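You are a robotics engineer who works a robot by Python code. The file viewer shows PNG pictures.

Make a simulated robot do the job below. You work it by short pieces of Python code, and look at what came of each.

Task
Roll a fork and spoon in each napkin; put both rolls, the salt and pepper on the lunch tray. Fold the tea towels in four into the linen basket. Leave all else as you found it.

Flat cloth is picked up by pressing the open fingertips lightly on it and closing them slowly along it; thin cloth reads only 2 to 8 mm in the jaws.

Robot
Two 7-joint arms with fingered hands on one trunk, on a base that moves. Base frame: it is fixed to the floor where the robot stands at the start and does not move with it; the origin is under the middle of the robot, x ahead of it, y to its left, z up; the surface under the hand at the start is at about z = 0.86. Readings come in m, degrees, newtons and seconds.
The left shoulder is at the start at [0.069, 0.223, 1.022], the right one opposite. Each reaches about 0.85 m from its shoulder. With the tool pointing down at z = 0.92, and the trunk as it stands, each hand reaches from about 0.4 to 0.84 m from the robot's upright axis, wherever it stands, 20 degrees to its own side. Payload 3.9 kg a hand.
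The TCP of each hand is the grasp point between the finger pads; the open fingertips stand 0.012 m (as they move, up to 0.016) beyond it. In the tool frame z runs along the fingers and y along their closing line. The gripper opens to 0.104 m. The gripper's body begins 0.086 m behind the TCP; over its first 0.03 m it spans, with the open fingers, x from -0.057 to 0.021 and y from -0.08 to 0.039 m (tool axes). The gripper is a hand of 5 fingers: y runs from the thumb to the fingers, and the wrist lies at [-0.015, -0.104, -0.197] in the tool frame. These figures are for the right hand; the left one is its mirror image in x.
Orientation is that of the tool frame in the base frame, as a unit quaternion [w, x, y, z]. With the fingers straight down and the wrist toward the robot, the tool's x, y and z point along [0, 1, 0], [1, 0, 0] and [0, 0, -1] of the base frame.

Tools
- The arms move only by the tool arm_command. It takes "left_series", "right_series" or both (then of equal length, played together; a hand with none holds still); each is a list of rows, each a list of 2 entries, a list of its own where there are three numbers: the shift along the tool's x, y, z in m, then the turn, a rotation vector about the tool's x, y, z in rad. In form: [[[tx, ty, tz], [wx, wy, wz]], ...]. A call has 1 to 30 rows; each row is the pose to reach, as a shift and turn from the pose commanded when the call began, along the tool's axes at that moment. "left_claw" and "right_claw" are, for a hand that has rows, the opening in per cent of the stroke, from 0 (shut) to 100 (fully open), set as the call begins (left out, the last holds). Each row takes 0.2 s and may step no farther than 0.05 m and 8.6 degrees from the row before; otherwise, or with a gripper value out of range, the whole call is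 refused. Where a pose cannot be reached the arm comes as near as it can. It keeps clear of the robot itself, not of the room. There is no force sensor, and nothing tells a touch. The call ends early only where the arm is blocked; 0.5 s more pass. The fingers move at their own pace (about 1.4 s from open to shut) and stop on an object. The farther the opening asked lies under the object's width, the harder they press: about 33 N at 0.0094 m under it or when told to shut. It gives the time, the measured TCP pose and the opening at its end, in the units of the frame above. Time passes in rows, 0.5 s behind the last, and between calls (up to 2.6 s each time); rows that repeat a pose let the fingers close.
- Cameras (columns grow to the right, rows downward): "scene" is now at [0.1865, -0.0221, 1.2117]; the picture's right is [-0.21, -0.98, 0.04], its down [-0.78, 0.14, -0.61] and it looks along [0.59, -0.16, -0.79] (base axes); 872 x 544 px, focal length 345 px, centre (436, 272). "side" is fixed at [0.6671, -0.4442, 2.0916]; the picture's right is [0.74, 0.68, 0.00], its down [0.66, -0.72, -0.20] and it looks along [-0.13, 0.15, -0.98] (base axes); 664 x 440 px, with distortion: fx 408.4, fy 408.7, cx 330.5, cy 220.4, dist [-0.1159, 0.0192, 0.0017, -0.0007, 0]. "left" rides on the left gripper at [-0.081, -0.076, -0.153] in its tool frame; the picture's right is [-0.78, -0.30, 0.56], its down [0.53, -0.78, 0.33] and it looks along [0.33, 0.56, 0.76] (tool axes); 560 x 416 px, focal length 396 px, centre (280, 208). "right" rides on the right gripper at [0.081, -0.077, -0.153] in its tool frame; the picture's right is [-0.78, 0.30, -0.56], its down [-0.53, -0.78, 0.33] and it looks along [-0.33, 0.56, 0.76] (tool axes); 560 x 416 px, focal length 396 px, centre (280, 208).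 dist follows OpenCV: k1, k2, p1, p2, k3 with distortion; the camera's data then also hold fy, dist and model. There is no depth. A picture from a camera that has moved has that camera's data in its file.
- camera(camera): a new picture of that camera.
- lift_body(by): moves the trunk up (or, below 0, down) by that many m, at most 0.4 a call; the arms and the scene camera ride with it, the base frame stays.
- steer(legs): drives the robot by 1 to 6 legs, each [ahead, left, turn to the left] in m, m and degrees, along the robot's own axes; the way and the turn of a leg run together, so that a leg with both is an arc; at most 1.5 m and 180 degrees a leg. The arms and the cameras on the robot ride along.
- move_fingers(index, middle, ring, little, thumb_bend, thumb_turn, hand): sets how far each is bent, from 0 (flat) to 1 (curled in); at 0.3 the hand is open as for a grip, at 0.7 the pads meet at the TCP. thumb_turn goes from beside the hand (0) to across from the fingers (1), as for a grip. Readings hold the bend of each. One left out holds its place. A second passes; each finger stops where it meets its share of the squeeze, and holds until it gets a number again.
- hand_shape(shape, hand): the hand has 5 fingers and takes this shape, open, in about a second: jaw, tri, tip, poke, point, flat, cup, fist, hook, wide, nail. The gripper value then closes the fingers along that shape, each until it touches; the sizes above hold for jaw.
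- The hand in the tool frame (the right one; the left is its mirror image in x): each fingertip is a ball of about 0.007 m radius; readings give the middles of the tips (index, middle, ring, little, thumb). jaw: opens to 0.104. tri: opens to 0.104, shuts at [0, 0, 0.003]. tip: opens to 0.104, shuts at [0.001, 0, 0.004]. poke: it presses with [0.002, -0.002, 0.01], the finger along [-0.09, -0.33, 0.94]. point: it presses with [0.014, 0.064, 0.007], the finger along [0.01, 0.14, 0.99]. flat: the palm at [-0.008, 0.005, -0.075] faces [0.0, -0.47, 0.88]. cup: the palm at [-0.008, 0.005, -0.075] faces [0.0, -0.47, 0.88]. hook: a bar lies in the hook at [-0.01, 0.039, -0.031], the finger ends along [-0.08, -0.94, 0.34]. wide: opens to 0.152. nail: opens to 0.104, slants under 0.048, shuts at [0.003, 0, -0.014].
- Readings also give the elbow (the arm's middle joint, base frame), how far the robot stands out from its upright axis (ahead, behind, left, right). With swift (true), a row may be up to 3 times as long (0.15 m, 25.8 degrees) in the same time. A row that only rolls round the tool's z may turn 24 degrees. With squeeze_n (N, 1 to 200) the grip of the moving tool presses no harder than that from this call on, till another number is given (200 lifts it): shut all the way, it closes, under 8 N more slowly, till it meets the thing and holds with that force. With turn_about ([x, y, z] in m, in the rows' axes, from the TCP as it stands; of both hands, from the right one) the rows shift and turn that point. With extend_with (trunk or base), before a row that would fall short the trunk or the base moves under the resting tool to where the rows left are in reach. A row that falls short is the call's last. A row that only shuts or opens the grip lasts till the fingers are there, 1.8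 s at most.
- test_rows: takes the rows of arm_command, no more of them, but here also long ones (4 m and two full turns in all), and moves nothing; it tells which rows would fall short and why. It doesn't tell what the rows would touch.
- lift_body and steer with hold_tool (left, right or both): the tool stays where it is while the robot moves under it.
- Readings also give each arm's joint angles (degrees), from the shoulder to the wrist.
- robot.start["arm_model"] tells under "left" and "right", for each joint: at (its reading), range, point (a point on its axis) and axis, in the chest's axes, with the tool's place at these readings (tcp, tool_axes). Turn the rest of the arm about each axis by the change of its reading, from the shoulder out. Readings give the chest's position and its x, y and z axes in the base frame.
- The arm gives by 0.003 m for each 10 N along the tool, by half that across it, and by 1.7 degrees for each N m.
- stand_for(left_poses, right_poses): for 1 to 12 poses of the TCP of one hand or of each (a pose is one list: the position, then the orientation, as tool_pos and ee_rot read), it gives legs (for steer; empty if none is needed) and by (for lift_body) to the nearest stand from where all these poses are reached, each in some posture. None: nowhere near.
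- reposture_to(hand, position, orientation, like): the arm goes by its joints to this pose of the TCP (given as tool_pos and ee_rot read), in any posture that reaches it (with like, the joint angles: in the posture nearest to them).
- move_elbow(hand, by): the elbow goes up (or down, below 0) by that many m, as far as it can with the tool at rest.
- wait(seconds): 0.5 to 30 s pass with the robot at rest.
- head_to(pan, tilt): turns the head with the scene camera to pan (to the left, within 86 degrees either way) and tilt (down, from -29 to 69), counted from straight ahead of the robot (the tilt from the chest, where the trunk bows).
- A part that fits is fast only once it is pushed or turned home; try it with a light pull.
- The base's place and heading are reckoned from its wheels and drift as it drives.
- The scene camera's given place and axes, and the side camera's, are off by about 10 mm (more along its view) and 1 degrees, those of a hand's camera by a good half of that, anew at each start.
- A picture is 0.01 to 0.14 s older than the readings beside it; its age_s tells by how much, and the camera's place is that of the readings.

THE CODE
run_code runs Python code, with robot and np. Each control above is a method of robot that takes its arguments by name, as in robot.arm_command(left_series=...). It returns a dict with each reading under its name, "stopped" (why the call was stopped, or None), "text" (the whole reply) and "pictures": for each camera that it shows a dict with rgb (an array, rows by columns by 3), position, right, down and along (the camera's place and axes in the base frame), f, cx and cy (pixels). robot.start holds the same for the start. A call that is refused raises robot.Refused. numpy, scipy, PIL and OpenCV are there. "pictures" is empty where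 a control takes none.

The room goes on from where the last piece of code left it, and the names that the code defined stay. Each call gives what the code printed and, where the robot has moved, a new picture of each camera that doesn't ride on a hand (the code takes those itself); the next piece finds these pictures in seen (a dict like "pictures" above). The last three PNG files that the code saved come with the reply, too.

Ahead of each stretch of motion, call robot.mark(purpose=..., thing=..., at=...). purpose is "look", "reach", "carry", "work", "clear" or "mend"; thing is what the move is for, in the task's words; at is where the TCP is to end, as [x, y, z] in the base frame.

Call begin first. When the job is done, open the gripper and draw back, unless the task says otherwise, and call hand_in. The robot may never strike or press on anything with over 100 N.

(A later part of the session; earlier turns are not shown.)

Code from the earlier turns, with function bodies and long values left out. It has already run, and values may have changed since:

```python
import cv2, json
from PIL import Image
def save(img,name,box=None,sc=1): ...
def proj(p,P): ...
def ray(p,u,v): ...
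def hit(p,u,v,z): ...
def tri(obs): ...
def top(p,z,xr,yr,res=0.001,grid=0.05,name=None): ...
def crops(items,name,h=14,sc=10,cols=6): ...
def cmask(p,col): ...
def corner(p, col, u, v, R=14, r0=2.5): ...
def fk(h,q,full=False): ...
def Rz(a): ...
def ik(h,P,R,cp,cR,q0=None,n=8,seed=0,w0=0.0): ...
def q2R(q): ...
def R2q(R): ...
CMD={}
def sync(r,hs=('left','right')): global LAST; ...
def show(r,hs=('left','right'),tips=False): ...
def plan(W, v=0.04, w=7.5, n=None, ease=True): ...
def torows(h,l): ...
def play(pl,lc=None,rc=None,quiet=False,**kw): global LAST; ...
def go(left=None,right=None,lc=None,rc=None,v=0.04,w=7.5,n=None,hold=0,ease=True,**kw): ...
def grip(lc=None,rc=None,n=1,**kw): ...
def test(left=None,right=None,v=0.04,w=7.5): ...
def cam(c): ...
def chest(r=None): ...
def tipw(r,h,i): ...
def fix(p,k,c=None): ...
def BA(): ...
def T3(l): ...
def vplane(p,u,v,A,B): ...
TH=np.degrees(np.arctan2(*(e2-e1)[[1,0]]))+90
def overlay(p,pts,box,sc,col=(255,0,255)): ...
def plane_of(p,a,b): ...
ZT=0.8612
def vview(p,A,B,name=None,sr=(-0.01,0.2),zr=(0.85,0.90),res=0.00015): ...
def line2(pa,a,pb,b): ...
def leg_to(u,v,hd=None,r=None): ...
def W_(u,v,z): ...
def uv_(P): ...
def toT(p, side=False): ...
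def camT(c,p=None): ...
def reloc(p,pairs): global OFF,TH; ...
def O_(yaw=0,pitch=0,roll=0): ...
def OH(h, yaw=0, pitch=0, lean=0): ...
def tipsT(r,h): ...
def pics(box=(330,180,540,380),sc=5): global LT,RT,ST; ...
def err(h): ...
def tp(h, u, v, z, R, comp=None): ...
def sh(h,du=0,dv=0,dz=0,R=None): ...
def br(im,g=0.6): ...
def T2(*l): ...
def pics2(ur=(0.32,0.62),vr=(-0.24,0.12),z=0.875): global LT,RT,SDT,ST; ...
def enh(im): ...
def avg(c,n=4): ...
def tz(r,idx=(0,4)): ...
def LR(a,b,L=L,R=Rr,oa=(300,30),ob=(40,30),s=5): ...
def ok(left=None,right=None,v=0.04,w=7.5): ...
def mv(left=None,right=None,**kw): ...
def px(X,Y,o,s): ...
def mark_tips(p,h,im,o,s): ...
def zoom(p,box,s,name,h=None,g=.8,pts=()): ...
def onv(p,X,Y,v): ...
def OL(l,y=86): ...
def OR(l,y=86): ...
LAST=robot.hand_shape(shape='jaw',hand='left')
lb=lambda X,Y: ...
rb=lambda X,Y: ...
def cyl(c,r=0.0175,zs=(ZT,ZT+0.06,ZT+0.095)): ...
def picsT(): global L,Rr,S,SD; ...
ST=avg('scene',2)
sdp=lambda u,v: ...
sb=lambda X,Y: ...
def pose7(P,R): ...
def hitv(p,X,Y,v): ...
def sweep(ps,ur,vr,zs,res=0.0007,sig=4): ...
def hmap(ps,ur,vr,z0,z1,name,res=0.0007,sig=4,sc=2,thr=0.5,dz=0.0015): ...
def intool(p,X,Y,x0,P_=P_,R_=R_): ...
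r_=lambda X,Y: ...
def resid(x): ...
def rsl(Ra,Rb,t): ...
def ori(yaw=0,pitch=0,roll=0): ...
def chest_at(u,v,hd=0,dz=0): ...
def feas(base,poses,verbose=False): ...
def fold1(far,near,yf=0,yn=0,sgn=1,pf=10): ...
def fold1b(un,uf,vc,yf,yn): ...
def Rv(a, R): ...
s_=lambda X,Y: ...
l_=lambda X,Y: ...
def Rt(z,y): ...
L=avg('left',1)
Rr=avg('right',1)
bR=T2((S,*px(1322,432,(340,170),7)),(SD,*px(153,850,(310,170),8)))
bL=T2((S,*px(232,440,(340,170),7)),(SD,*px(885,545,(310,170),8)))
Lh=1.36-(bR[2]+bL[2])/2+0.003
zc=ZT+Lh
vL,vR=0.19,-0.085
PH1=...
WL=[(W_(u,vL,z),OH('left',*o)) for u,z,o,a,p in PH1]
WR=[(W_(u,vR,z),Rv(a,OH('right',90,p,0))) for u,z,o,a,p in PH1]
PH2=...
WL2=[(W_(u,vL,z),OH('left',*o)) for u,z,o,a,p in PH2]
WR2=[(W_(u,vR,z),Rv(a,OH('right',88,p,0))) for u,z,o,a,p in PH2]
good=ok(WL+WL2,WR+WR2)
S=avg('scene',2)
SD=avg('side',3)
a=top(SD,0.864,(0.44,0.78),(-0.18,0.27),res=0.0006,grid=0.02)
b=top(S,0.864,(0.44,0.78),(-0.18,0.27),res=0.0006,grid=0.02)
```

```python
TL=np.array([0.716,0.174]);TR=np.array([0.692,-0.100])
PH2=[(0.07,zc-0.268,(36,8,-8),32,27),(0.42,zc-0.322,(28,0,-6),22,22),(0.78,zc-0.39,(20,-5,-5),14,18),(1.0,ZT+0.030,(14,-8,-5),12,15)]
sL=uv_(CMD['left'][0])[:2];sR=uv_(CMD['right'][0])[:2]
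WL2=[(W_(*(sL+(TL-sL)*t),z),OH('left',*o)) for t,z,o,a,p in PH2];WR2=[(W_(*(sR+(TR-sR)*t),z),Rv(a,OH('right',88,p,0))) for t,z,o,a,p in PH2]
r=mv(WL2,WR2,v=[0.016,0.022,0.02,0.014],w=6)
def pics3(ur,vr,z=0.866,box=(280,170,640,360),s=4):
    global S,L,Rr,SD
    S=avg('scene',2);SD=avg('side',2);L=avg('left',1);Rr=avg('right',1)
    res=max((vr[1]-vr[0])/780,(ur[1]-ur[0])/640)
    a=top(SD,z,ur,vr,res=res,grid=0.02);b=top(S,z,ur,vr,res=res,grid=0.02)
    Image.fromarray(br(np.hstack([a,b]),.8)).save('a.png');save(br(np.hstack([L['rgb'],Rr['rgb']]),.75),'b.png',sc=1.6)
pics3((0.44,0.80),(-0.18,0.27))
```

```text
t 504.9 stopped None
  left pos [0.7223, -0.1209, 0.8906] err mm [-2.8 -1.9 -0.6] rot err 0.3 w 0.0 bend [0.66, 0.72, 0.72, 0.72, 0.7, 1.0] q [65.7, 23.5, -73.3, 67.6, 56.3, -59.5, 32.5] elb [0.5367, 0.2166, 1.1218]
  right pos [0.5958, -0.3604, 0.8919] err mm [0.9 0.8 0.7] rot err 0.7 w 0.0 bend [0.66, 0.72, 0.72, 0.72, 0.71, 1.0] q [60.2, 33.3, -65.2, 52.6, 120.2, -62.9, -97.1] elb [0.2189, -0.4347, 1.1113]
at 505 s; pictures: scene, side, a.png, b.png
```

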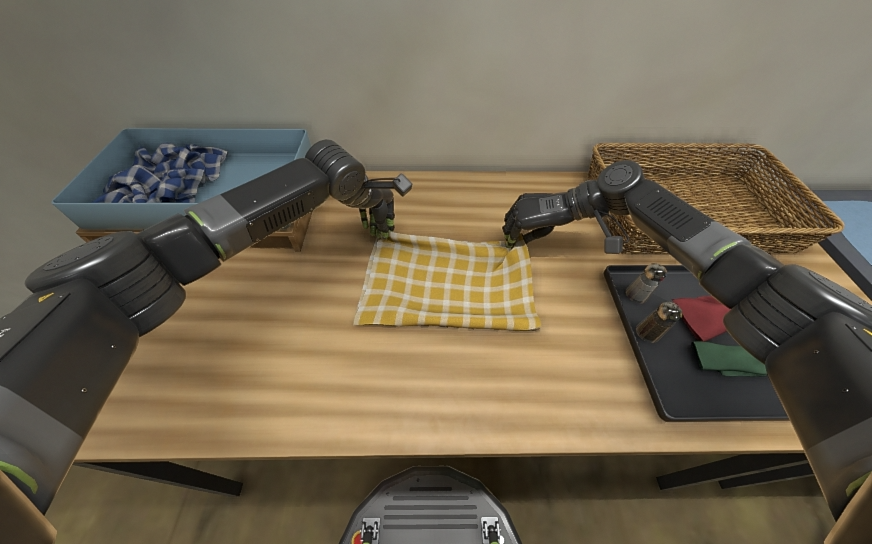

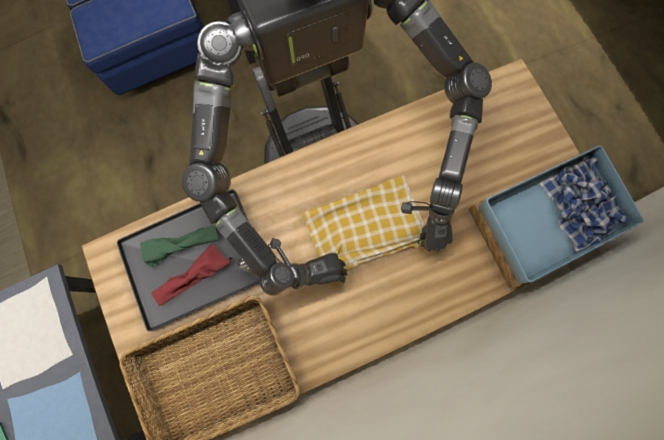

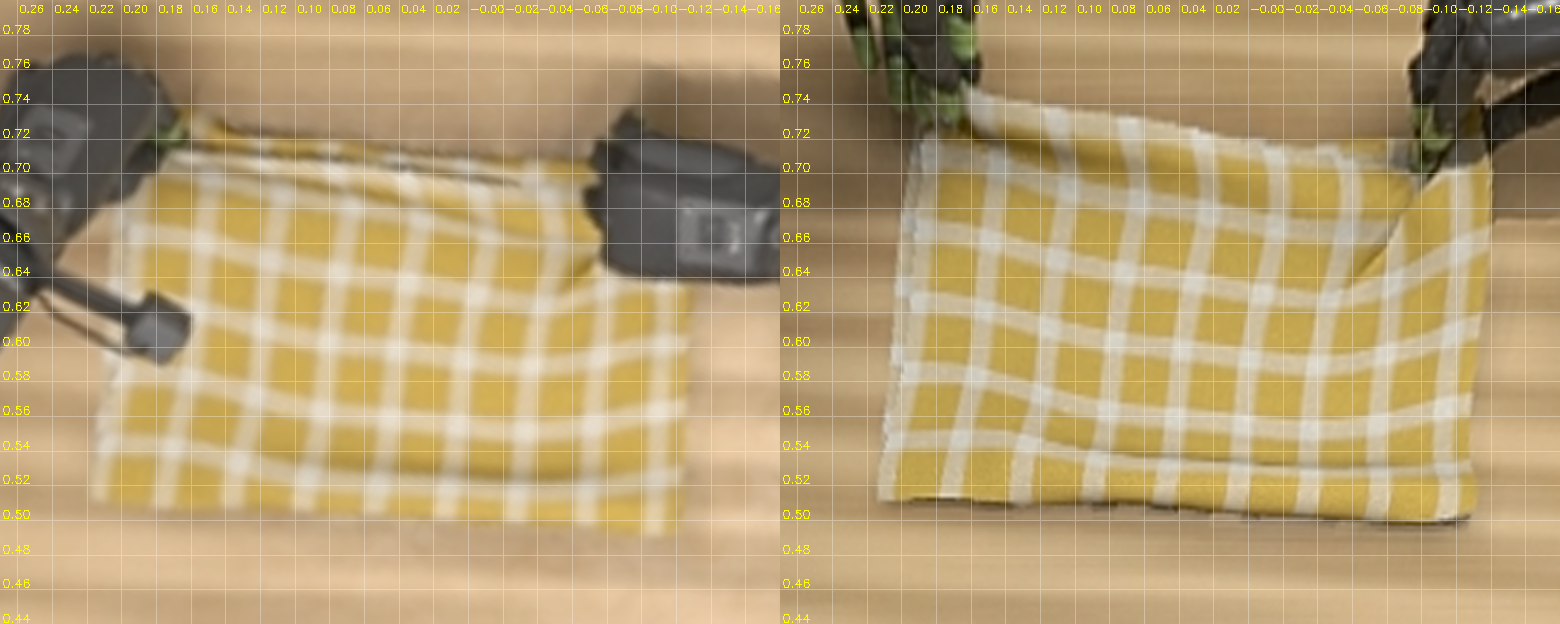

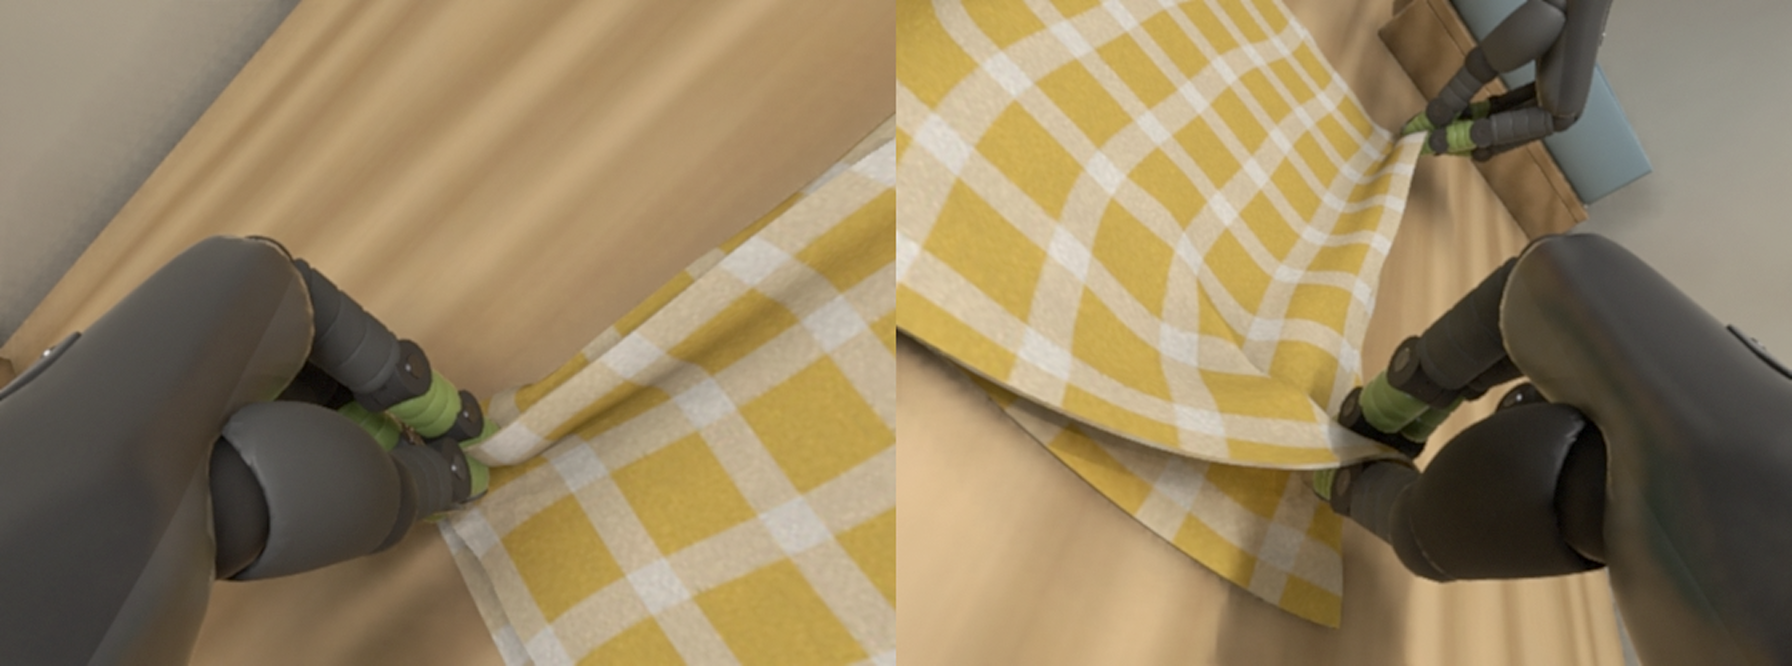

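```python
r=mv([sh('left',0.002,0.001,-0.011)],[sh('right',0,-0.001,-0.011)],v=0.006,quiet=True)
robot.mark(purpose='clear',thing='yellow tea towel',at=W_(0.62,-0.17,0.99).tolist())
r=play({'left':[sh('left',a_,b_,c_) for a_,b_,c_ in((.002,0,0),(.006,.003,.002),(.012,.008,.005),(.016,.014,.010))],'right':[sh('right',a_,b_,c_) for a_,b_,c_ in((0,-.003,0),(.003,-.009,.001),(.008,-.018,.003),(.014,-.026,.008))]},40,40,quiet=True)
r=mv([sh('left',0.004,0.015,0.03),(W_(0.72,0.19,0.985),OH('left',45,5,0))],[sh('right',0.006,-0.014,0.03),(W_(0.62,-0.15,0.995),OH('right',45,8,5))],v=[0.014,0.03])
pics3((0.44,0.80),(-0.18,0.27))
```

```text
t 509.5 stopped None
  left pos [0.735, -0.1059, 0.9834] err mm [-0.1 -0.1 -1.6] rot err 0.1 w 0.0418 bend [0.54, 0.54, 0.54, 0.54, 0.54, 1.0] q [67.6, 32.6, -65.0, 75.8, 74.3, -54.8, -8.9] elb [0.5412, 0.2686, 1.1455]
  right pos [0.509, -0.3795, 0.9952] err mm [ 0.  -0.8  0.2] rot err 0.2 w 0.0413 bend [0.54, 0.54, 0.54, 0.54, 0.54, 1.0] q [74.2, 62.0, -82.1, 104.7, 78.1, -40.4, -2.6] elb [0.0964, -0.5069, 1.201]
at 510 s; pictures: scene, side, a.png, b.png
```

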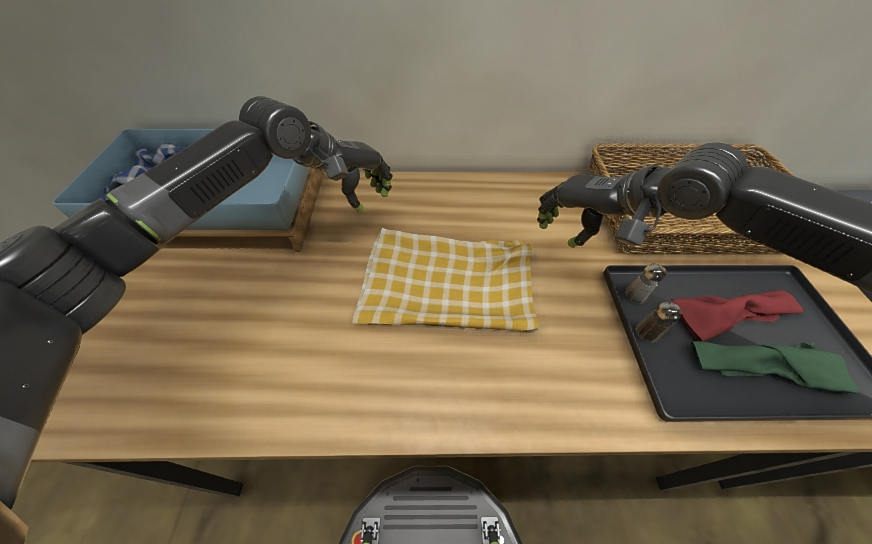

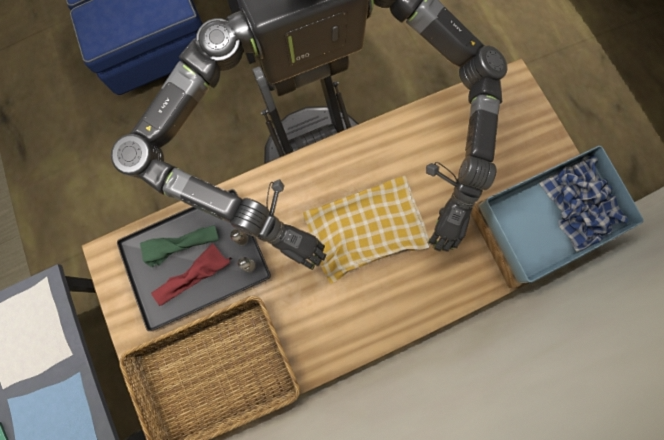

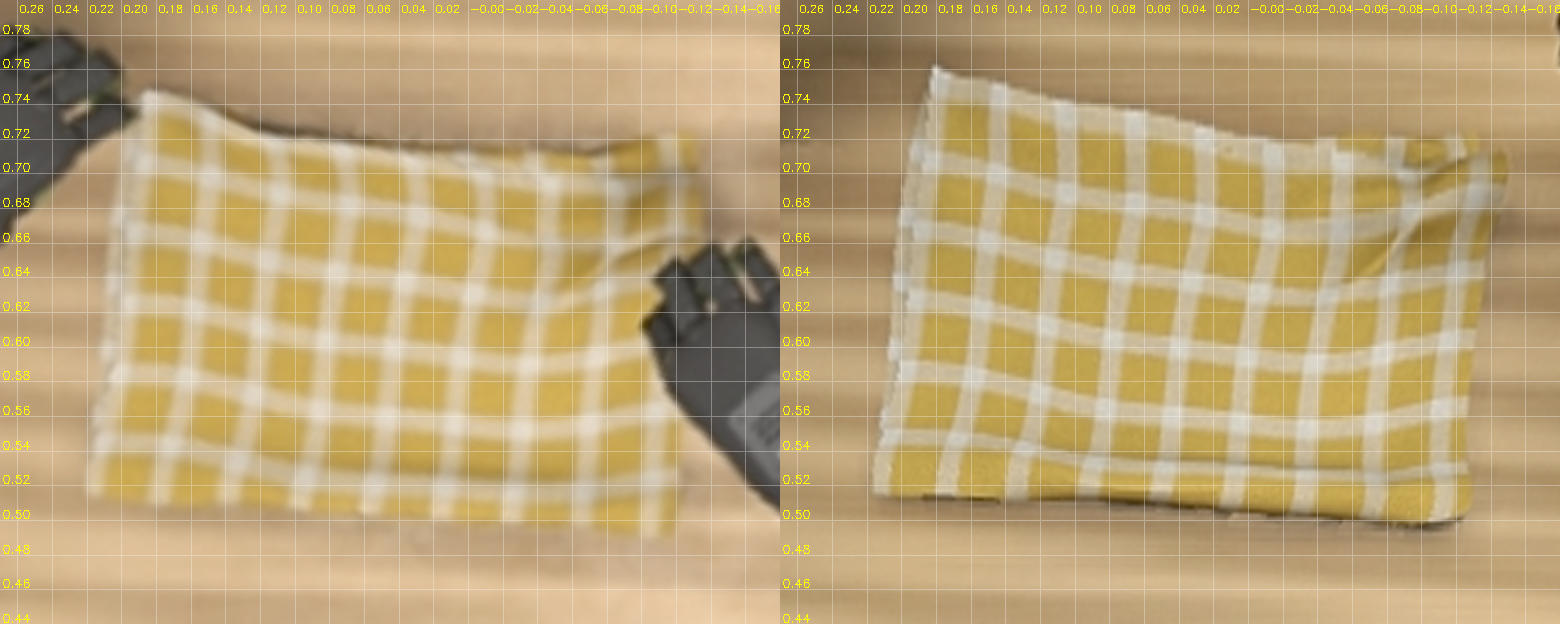

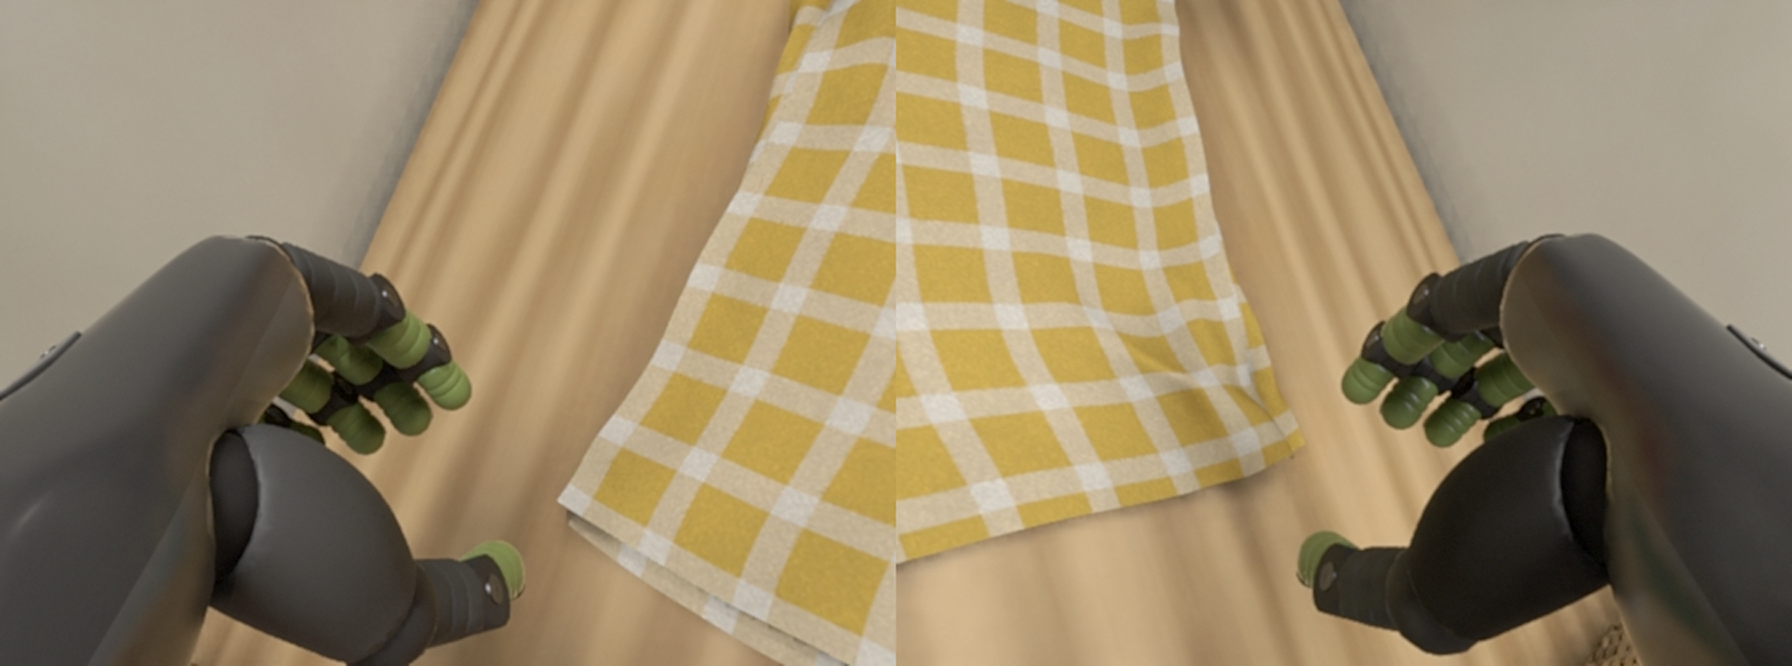

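```python
cp,cR=chest()
for h,P,o in[('right',(0.708,0.175,0.871),(82,-2,0)),('right',(0.708,0.175,0.871),(80,-2,6)),('right',(0.708,0.175,0.871),(75,-2,6)),('left',(0.525,0.20,0.871),(0,0,0)),('left',(0.525,0.20,0.871),(8,0,0))]:
    a=ik(h,W_(*P),OH(h,*o),cp,cR,q0=LAST[h+'_joint angles'],n=1);print(h,o,round(a[0],2),round(a[1]),a[2].round(),uv_(a[3]).round(2))
for o in[(82,-2,0),(80,-2,6),(76,-2,8)]:
    print(o,ok([(W_(0.53,0.20,0.93),OH('left',3,0,0)),(W_(0.525,0.20,0.871),OH('left',3,0,0))],[(W_(0.70,0.17,0.93),OH('right',*o)),(W_(0.708,0.175,0.871),OH('right',*o))]))
S=avg('scene',3);SD=avg('side',4)
zoom(SD,(105,280,315,440),6,'a.png',g=.7);zoom(S,(570,125,860,270),5,'c.png',g=.7);
```

```text
right (82, -2, 0) 1.39 5 [ 73. -17. -83.   7. 110. -56. -71.] [ 0.42 -0.03  1.16]
right (80, -2, 6) 0.01 7 [ 71. -16. -70.  11.  91. -54. -68.] [ 0.42 -0.04  1.15]
right (75, -2, 6) 0.0 12 [ 69. -11. -73.  24.  87. -51. -53.] [ 0.42 -0.07  1.14]
left (0, 0, 0) 0.0 25 [ 48.  42. -77. 119.  19. -80.  77.] [0.32 0.5  1.08]
left (8, 0, 0) 0.0 25 [ 46.  44. -74. 119.  21. -75.  67.] [0.31 0.51 1.08]
right hand would fall short: row 13, 14 (row 13: the arm is stretched; short by 0.032 m and 0.0 degrees; the last pose is in reach with the trunk moved by -0.05 m; with extend_with the robot looks for a place from which the rows are in reach)
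left fingertips at the last pose, as now bent (base frame): [[0.582, -0.037, 0.866], [0.59, -0.022, 0.866], [0.598, -0.007, 0.87], [0.605, 0.005, 0.882], [0.534, -0.007, 0.867]]
right fingertips at the last pose, as now bent (base frame): [[0.728, -0.088, 0.866], [0.743, -0.097, 0.866], [0.758, -0.105, 0.869], [0.771, -0.111, 0.882], [0.704, -0.14, 0.869]]
(82, -2, 0) False
(80, -2, 6) True
(76, -2, 8) True
at 510 s; pictures: scene, side, a.png, c.png
```

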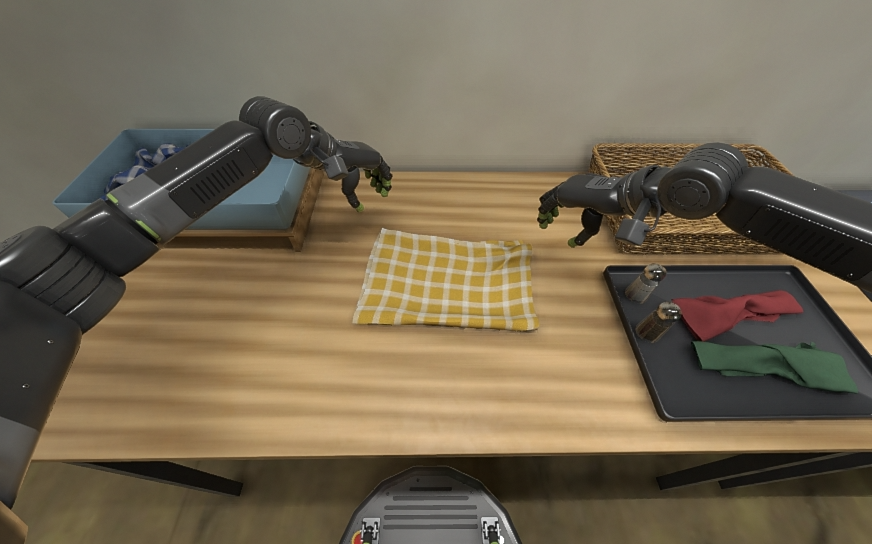

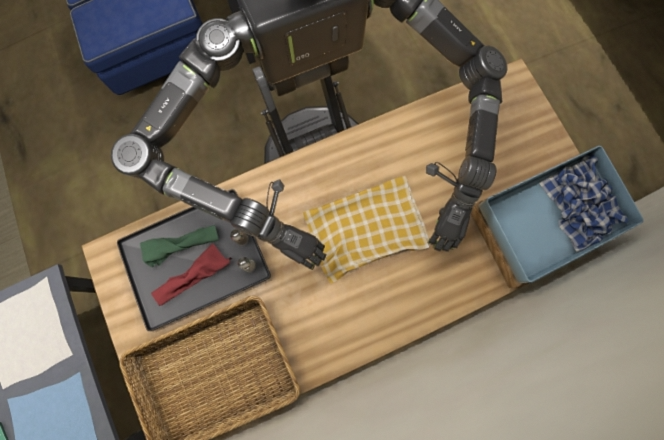

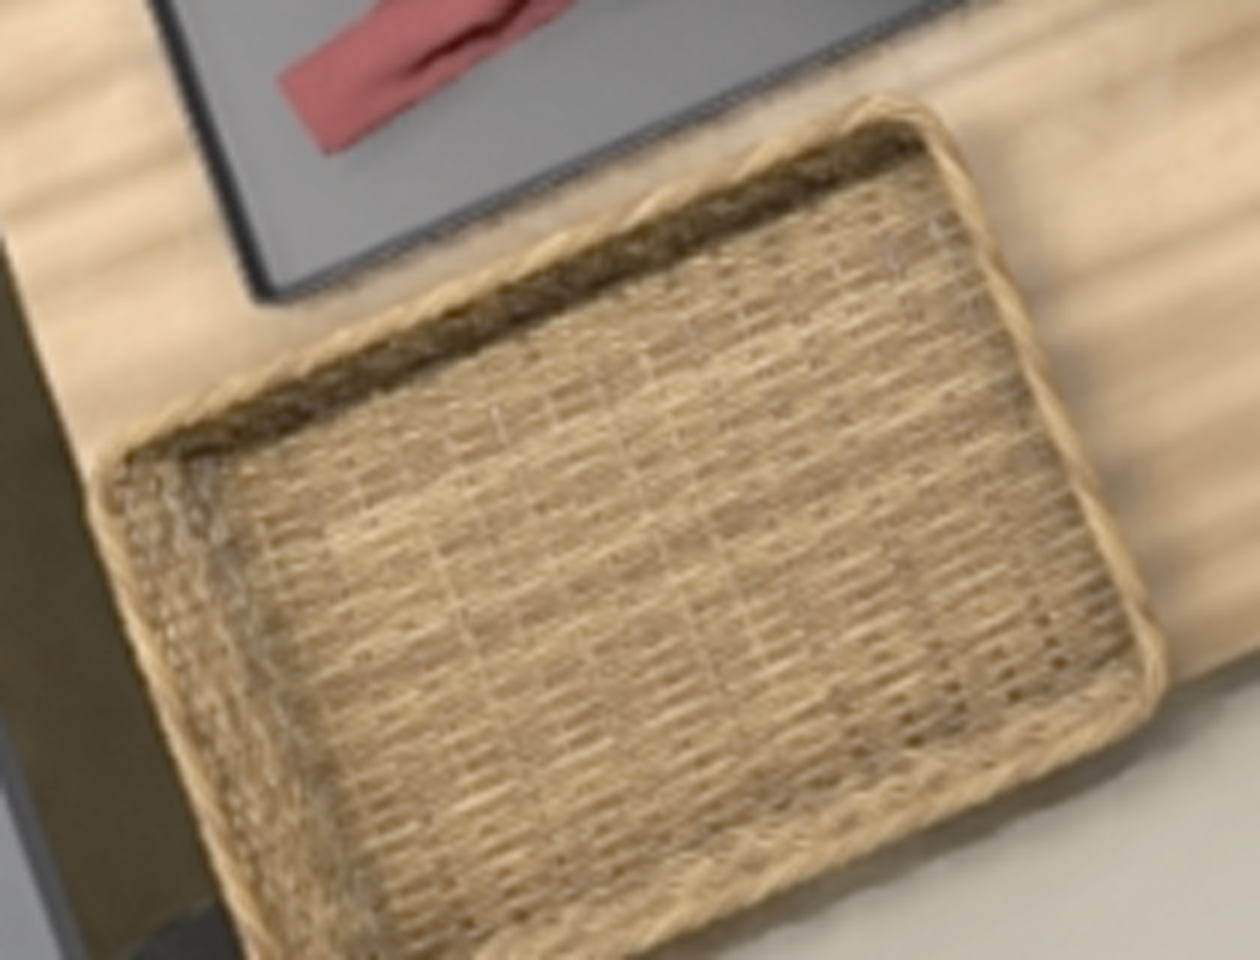

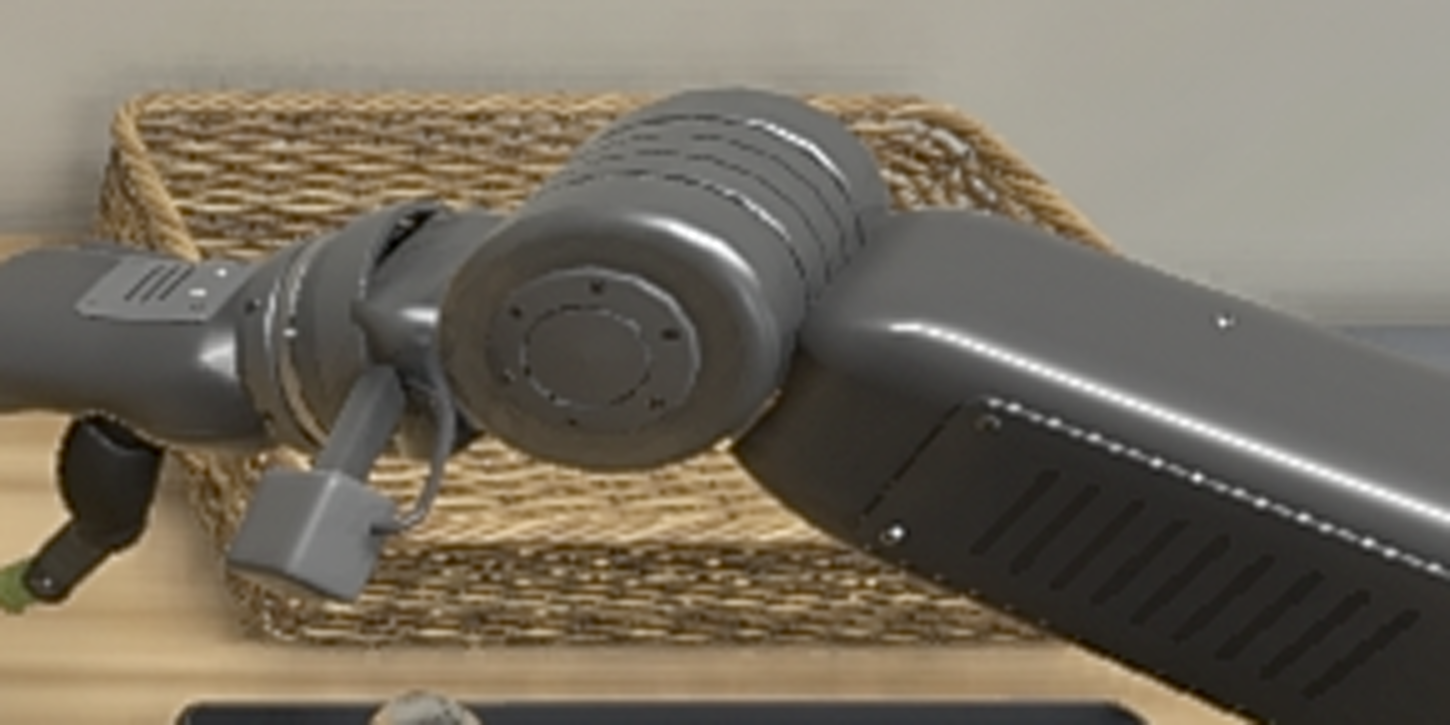

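```python
d_=lambda X,Y:(SD,*px(X,Y,(105,280),6))
print('floor',[hit(*d_(*q),0.868).round(3).tolist() for q in[(925,160),(225,462),(1125,645),(390,945)]])
print('rim far-left');T2(d_(1160,680),(S,*px(128,103,(570,125),5)))
print('rim',[hit(*d_(*q),0.95).round(3).tolist() for q in[(895,105),(100,470),(1160,680),(500,250),(800,880),(170,720),(1040,380)]])
RRp=OH('right',82,-2,0);RLp=OH('left',0,0,0)
robot.mark(purpose='reach',thing='left end of the folded yellow tea towel',at=W_(0.708,0.172,0.871).tolist())
r=mv([(W_(0.59,0.15,0.975),OH('left',20,2,0)),(W_(0.495,0.085,0.935),RLp)],[(W_(0.65,-0.04,0.98),OH('right',68,2,2)),(W_(0.668,0.055,0.935),RRp)],lc=34,rc=41,v=0.035,quiet=True)
r=robot.steer(legs=[leg_to(0.15,0.19,hd=TH)]);sync(r);print(r['time'],r['stopped'],uv_([*r['robot x, y, heading'][:2],0]),r['robot x, y, heading'][2]-TH,uv_(r['left_tool_pos']),uv_(r['right_tool_pos']))
L=avg('left',2);Rr=avg('right',2);SD=avg('side',2);S=avg('scene',1)
save(br(np.hstack([L['rgb'],Rr['rgb']]),.75),'b.png',sc=1.6)
a=top(L,0.865,(0.47,0.63),(0.11,0.27),res=0.00022,grid=0.01);b=top(Rr,0.865,(0.63,0.79),(0.10,0.26),res=0.00022,grid=0.01)
Image.fromarray(br(np.hstack([a[:720,:720],b[:720,:720]]),.8)).save('a.png')
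```

```text
floor [[0.699, -0.35, 0.868], [0.695, -0.73, 0.868], [0.95, -0.352, 0.868], [0.94, -0.737, 0.868]]
rim far-left
[ 0.9567 -0.3311  0.9545] [[-0.8, -0.0], [-1.0, -0.2]]
rim [[0.675, -0.339, 0.95], [0.681, -0.748, 0.95], [0.958, -0.33, 0.95], [0.662, -0.534, 0.95], [0.974, -0.513, 0.95], [0.798, -0.757, 0.95], [0.816, -0.327, 0.95]]
514.3 None [0.15088418 0.18776853 0.        ] 0.06399428987419853 [0.5297637  0.20403659 0.9343    ] [0.7068389  0.17370996 0.9347    ]
at 514 s; pictures: scene, side, b.png, a.png
```

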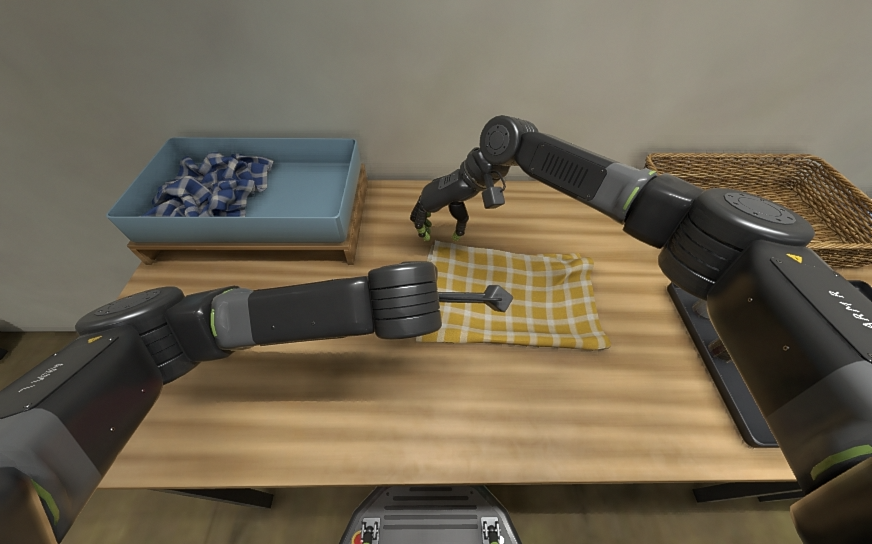

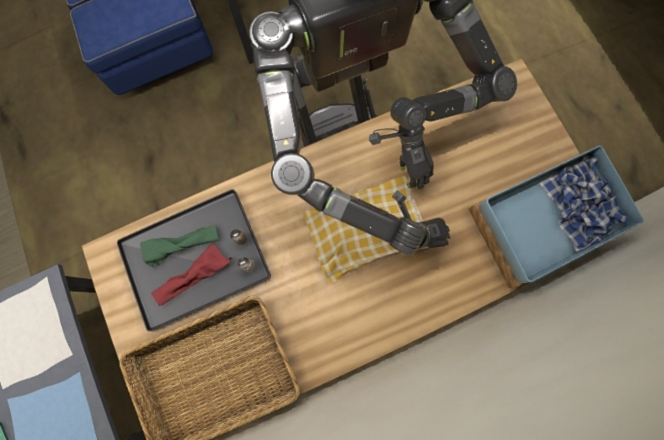

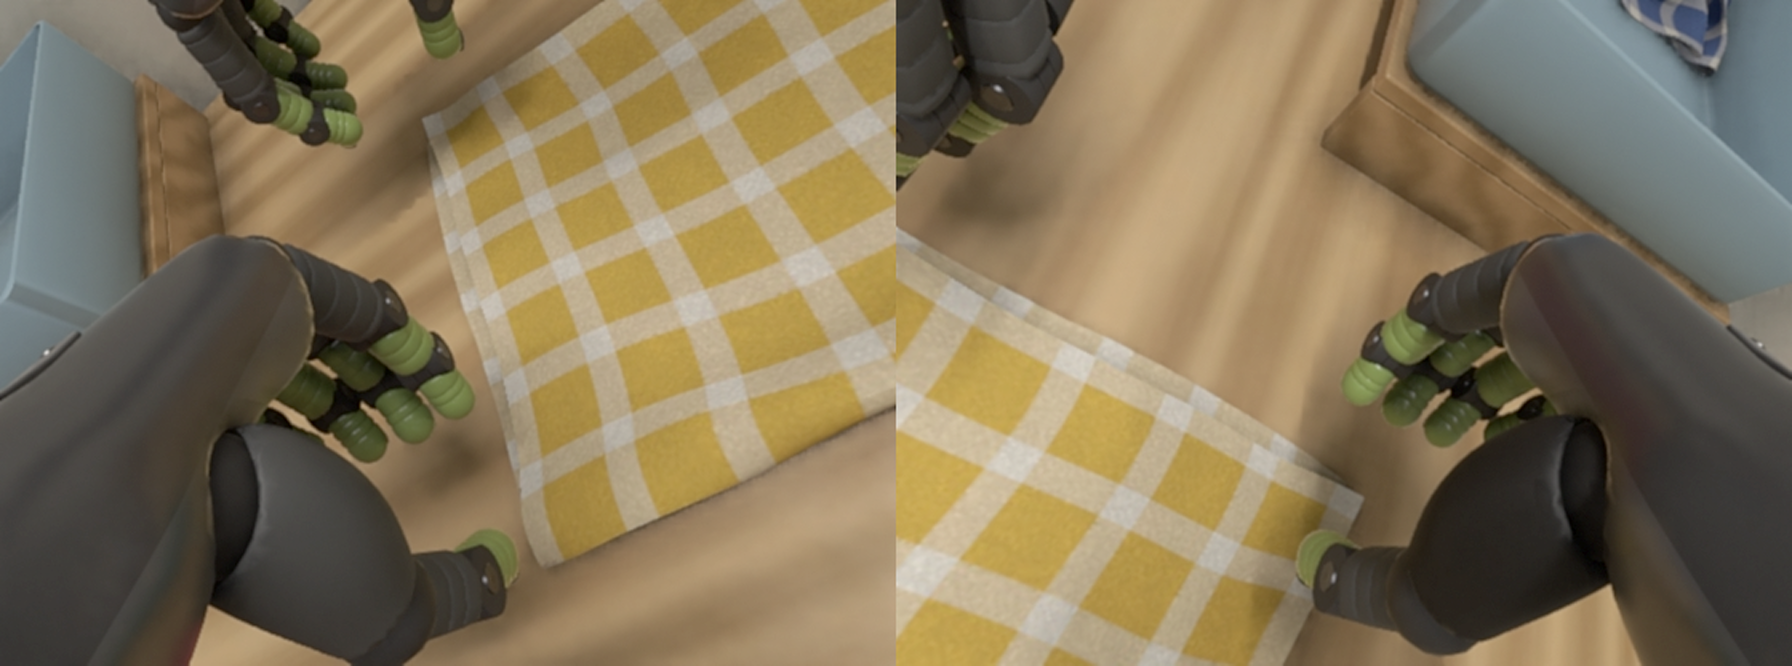

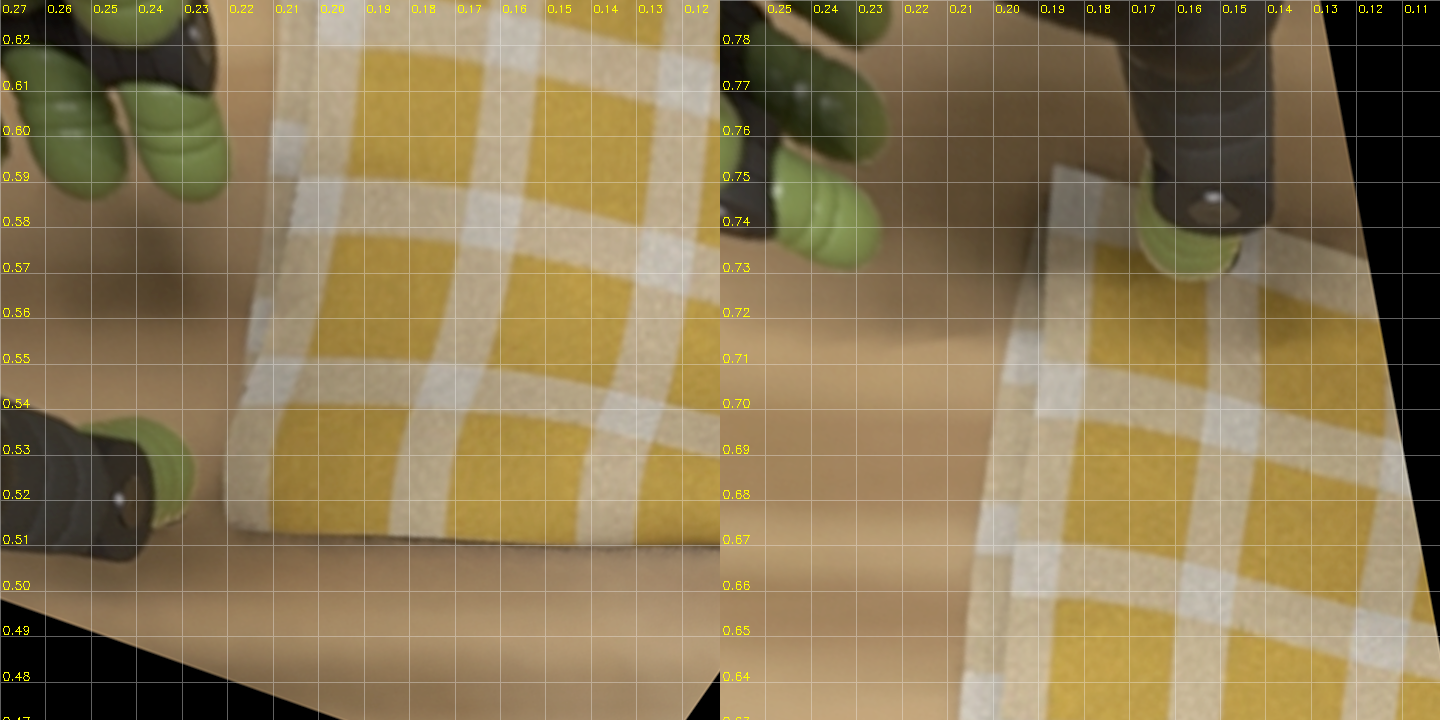

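```python
import linecache
pics3((0.44,0.82),(-0.18,0.30),z=0.865)
for h in ('left','right'):
    print(h,uv_(CMD[h][0]).round(4),err(h).round(4),[uv_(tipw(LAST,h,i)).round(4).tolist() for i in range(5)])
save(br(S['rgb'],.8),'c.png',sc=1.6)
ks=sorted([k for k in linecache.cache if k.startswith('code')],key=lambda s:int(''.join(c for c in s if c.isdigit()) or 0))
print(ks[-30:])
```

```text
left [0.5298 0.204  0.9343] [0. 0. 0.] [[0.5536, 0.1973, 0.9296], [0.5549, 0.215, 0.93], [0.5563, 0.2319, 0.9343], [0.5582, 0.2462, 0.9461], [0.5034, 0.2037, 0.9316]]
right [0.7068 0.1737 0.9347] [0. 0. 0.] [[0.7052, 0.2014, 0.9296], [0.7213, 0.2012, 0.9301], [0.7381, 0.1985, 0.9329], [0.7531, 0.1989, 0.9454], [0.7032, 0.1455, 0.9328]]
['code170', 'code171', 'code172', 'code173', 'code174', 'code175', 'code176', 'code177', 'code178', 'code179', 'code180', 'code181', 'code182', 'code183', 'code184', 'code185', 'code186', 'code187', 'code188', 'code189', 'code190', 'code191', 'code192', 'code193', 'code194', 'code195', 'code196', 'code197', 'code198', 'code199']
at 514 s; pictures: a.png, b.png, c.png
```

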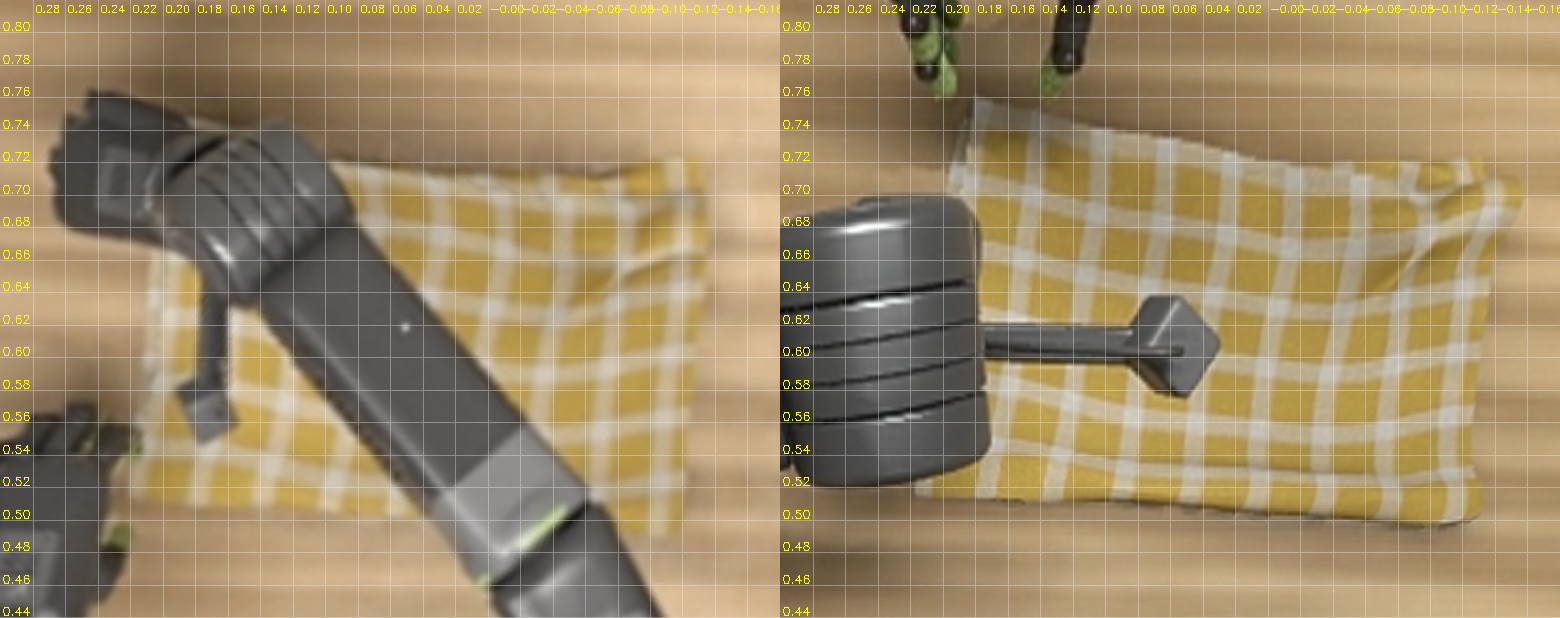

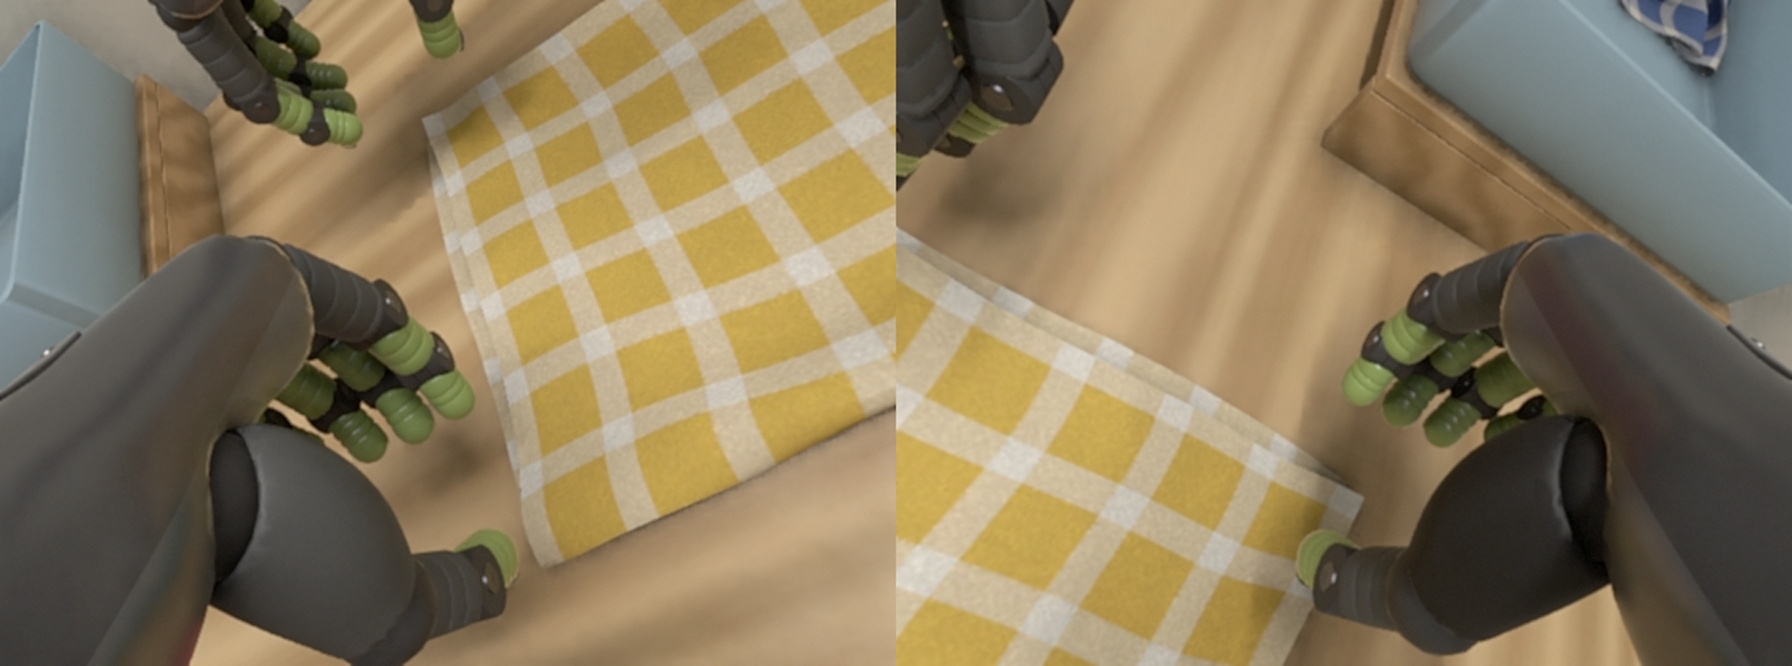

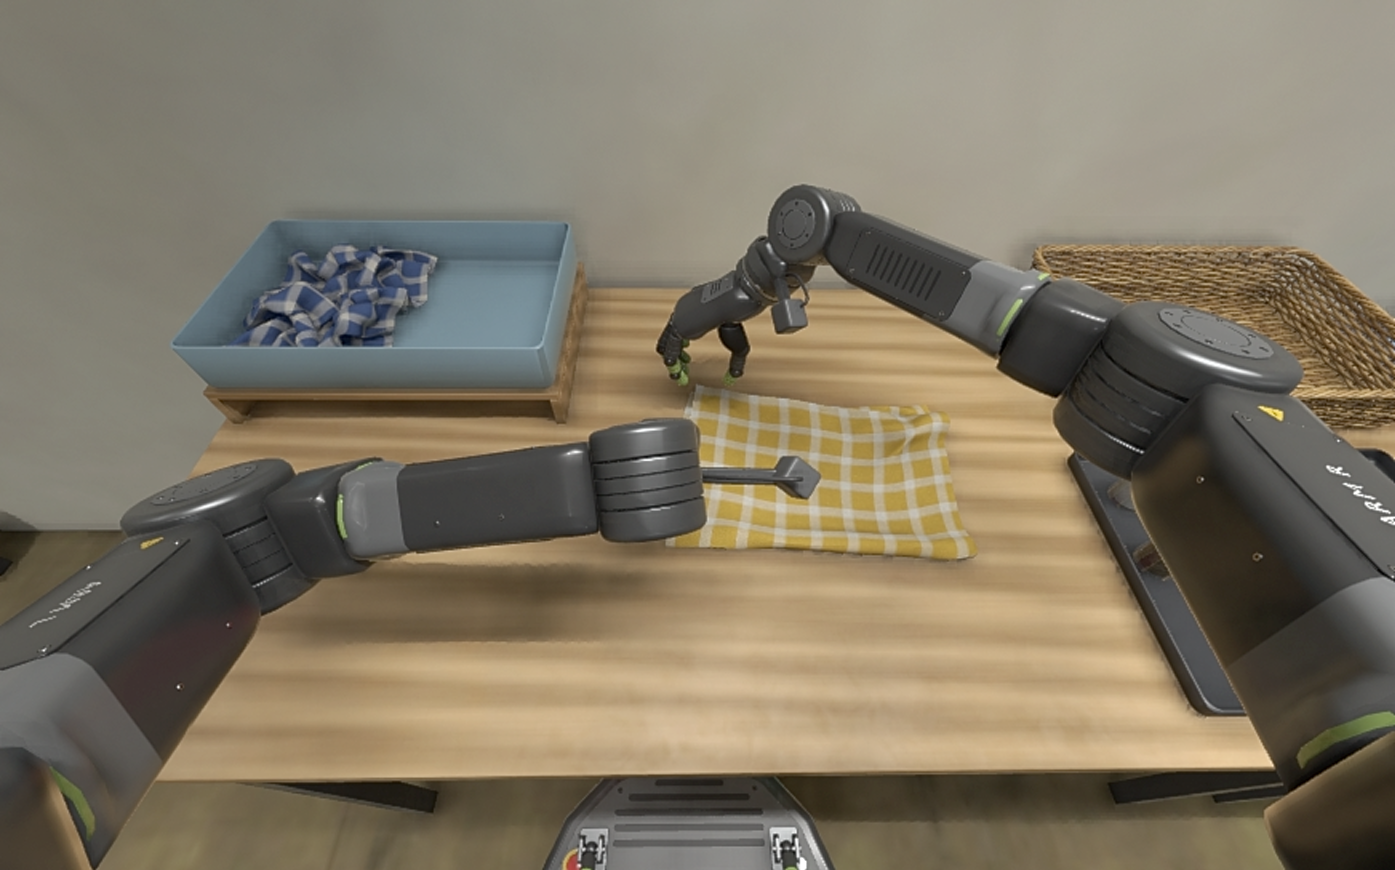

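```python
RLp=OH('left',0,4,0)
def tipat(h,i,u,v,z,R): return (W_(u,v,z)-R@np.array(LAST[h+'_fingertips'][i]),R)
pl_=tipat('left',4,0.504,0.203,0.8745,RLp);pr_=tipat('right',0,0.712,0.1965,0.8745,RRp)
robot.mark(purpose='reach',thing='left end of the folded yellow tea towel',at=pr_[0].tolist())
r=mv([pl_],[pr_],v=0.016,quiet=True)
for h in ('left','right'):
    print(h,uv_(CMD[h][0]).round(4),(Rz(-TH)@err(h)).round(4),[uv_(tipw(LAST,h,i)).round(4).tolist() for i in range(5)])
L=avg('left',2);Rr=avg('right',2)
save(br(np.hstack([L['rgb'],Rr['rgb']]),.75),'b.png',sc=1.6)
def topm(p,h,z,ur,vr,res):
    a=top(p,z,ur,vr,res=res,grid=0.01)
    for i in(0,1,2,4):
        t=uv_(tipw(LAST,h,i));cv2.circle(a,(int((vr[1]-t[1])/res),int((ur[1]-t[0])/res)),5,(255,0,0),-1)
    return a
a=topm(L,'left',0.865,(0.47,0.63),(0.11,0.27),0.00022);b=topm(Rr,'right',0.865,(0.63,0.79),(0.10,0.26),0.00022)
Image.fromarray(br(np.hstack([a[:720,:720],b[:720,:720]]),.8)).save('a.png')
```

```text
left [0.5301 0.2033 0.8791] [ 0.001  -0.0018  0.0003] [[0.5553, 0.1948, 0.8765], [0.5566, 0.2125, 0.8771], [0.5576, 0.2293, 0.8816], [0.5587, 0.2435, 0.8935], [0.5051, 0.2012, 0.8747]]
right [0.7137 0.1688 0.8796] [-0.0018 -0.002   0.0005] [[0.7103, 0.1945, 0.8751], [0.7264, 0.1942, 0.8756], [0.7432, 0.1916, 0.8783], [0.7581, 0.1919, 0.8908], [0.7083, 0.1385, 0.8782]]
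at 516 s; pictures: scene, side, b.png, a.png
```

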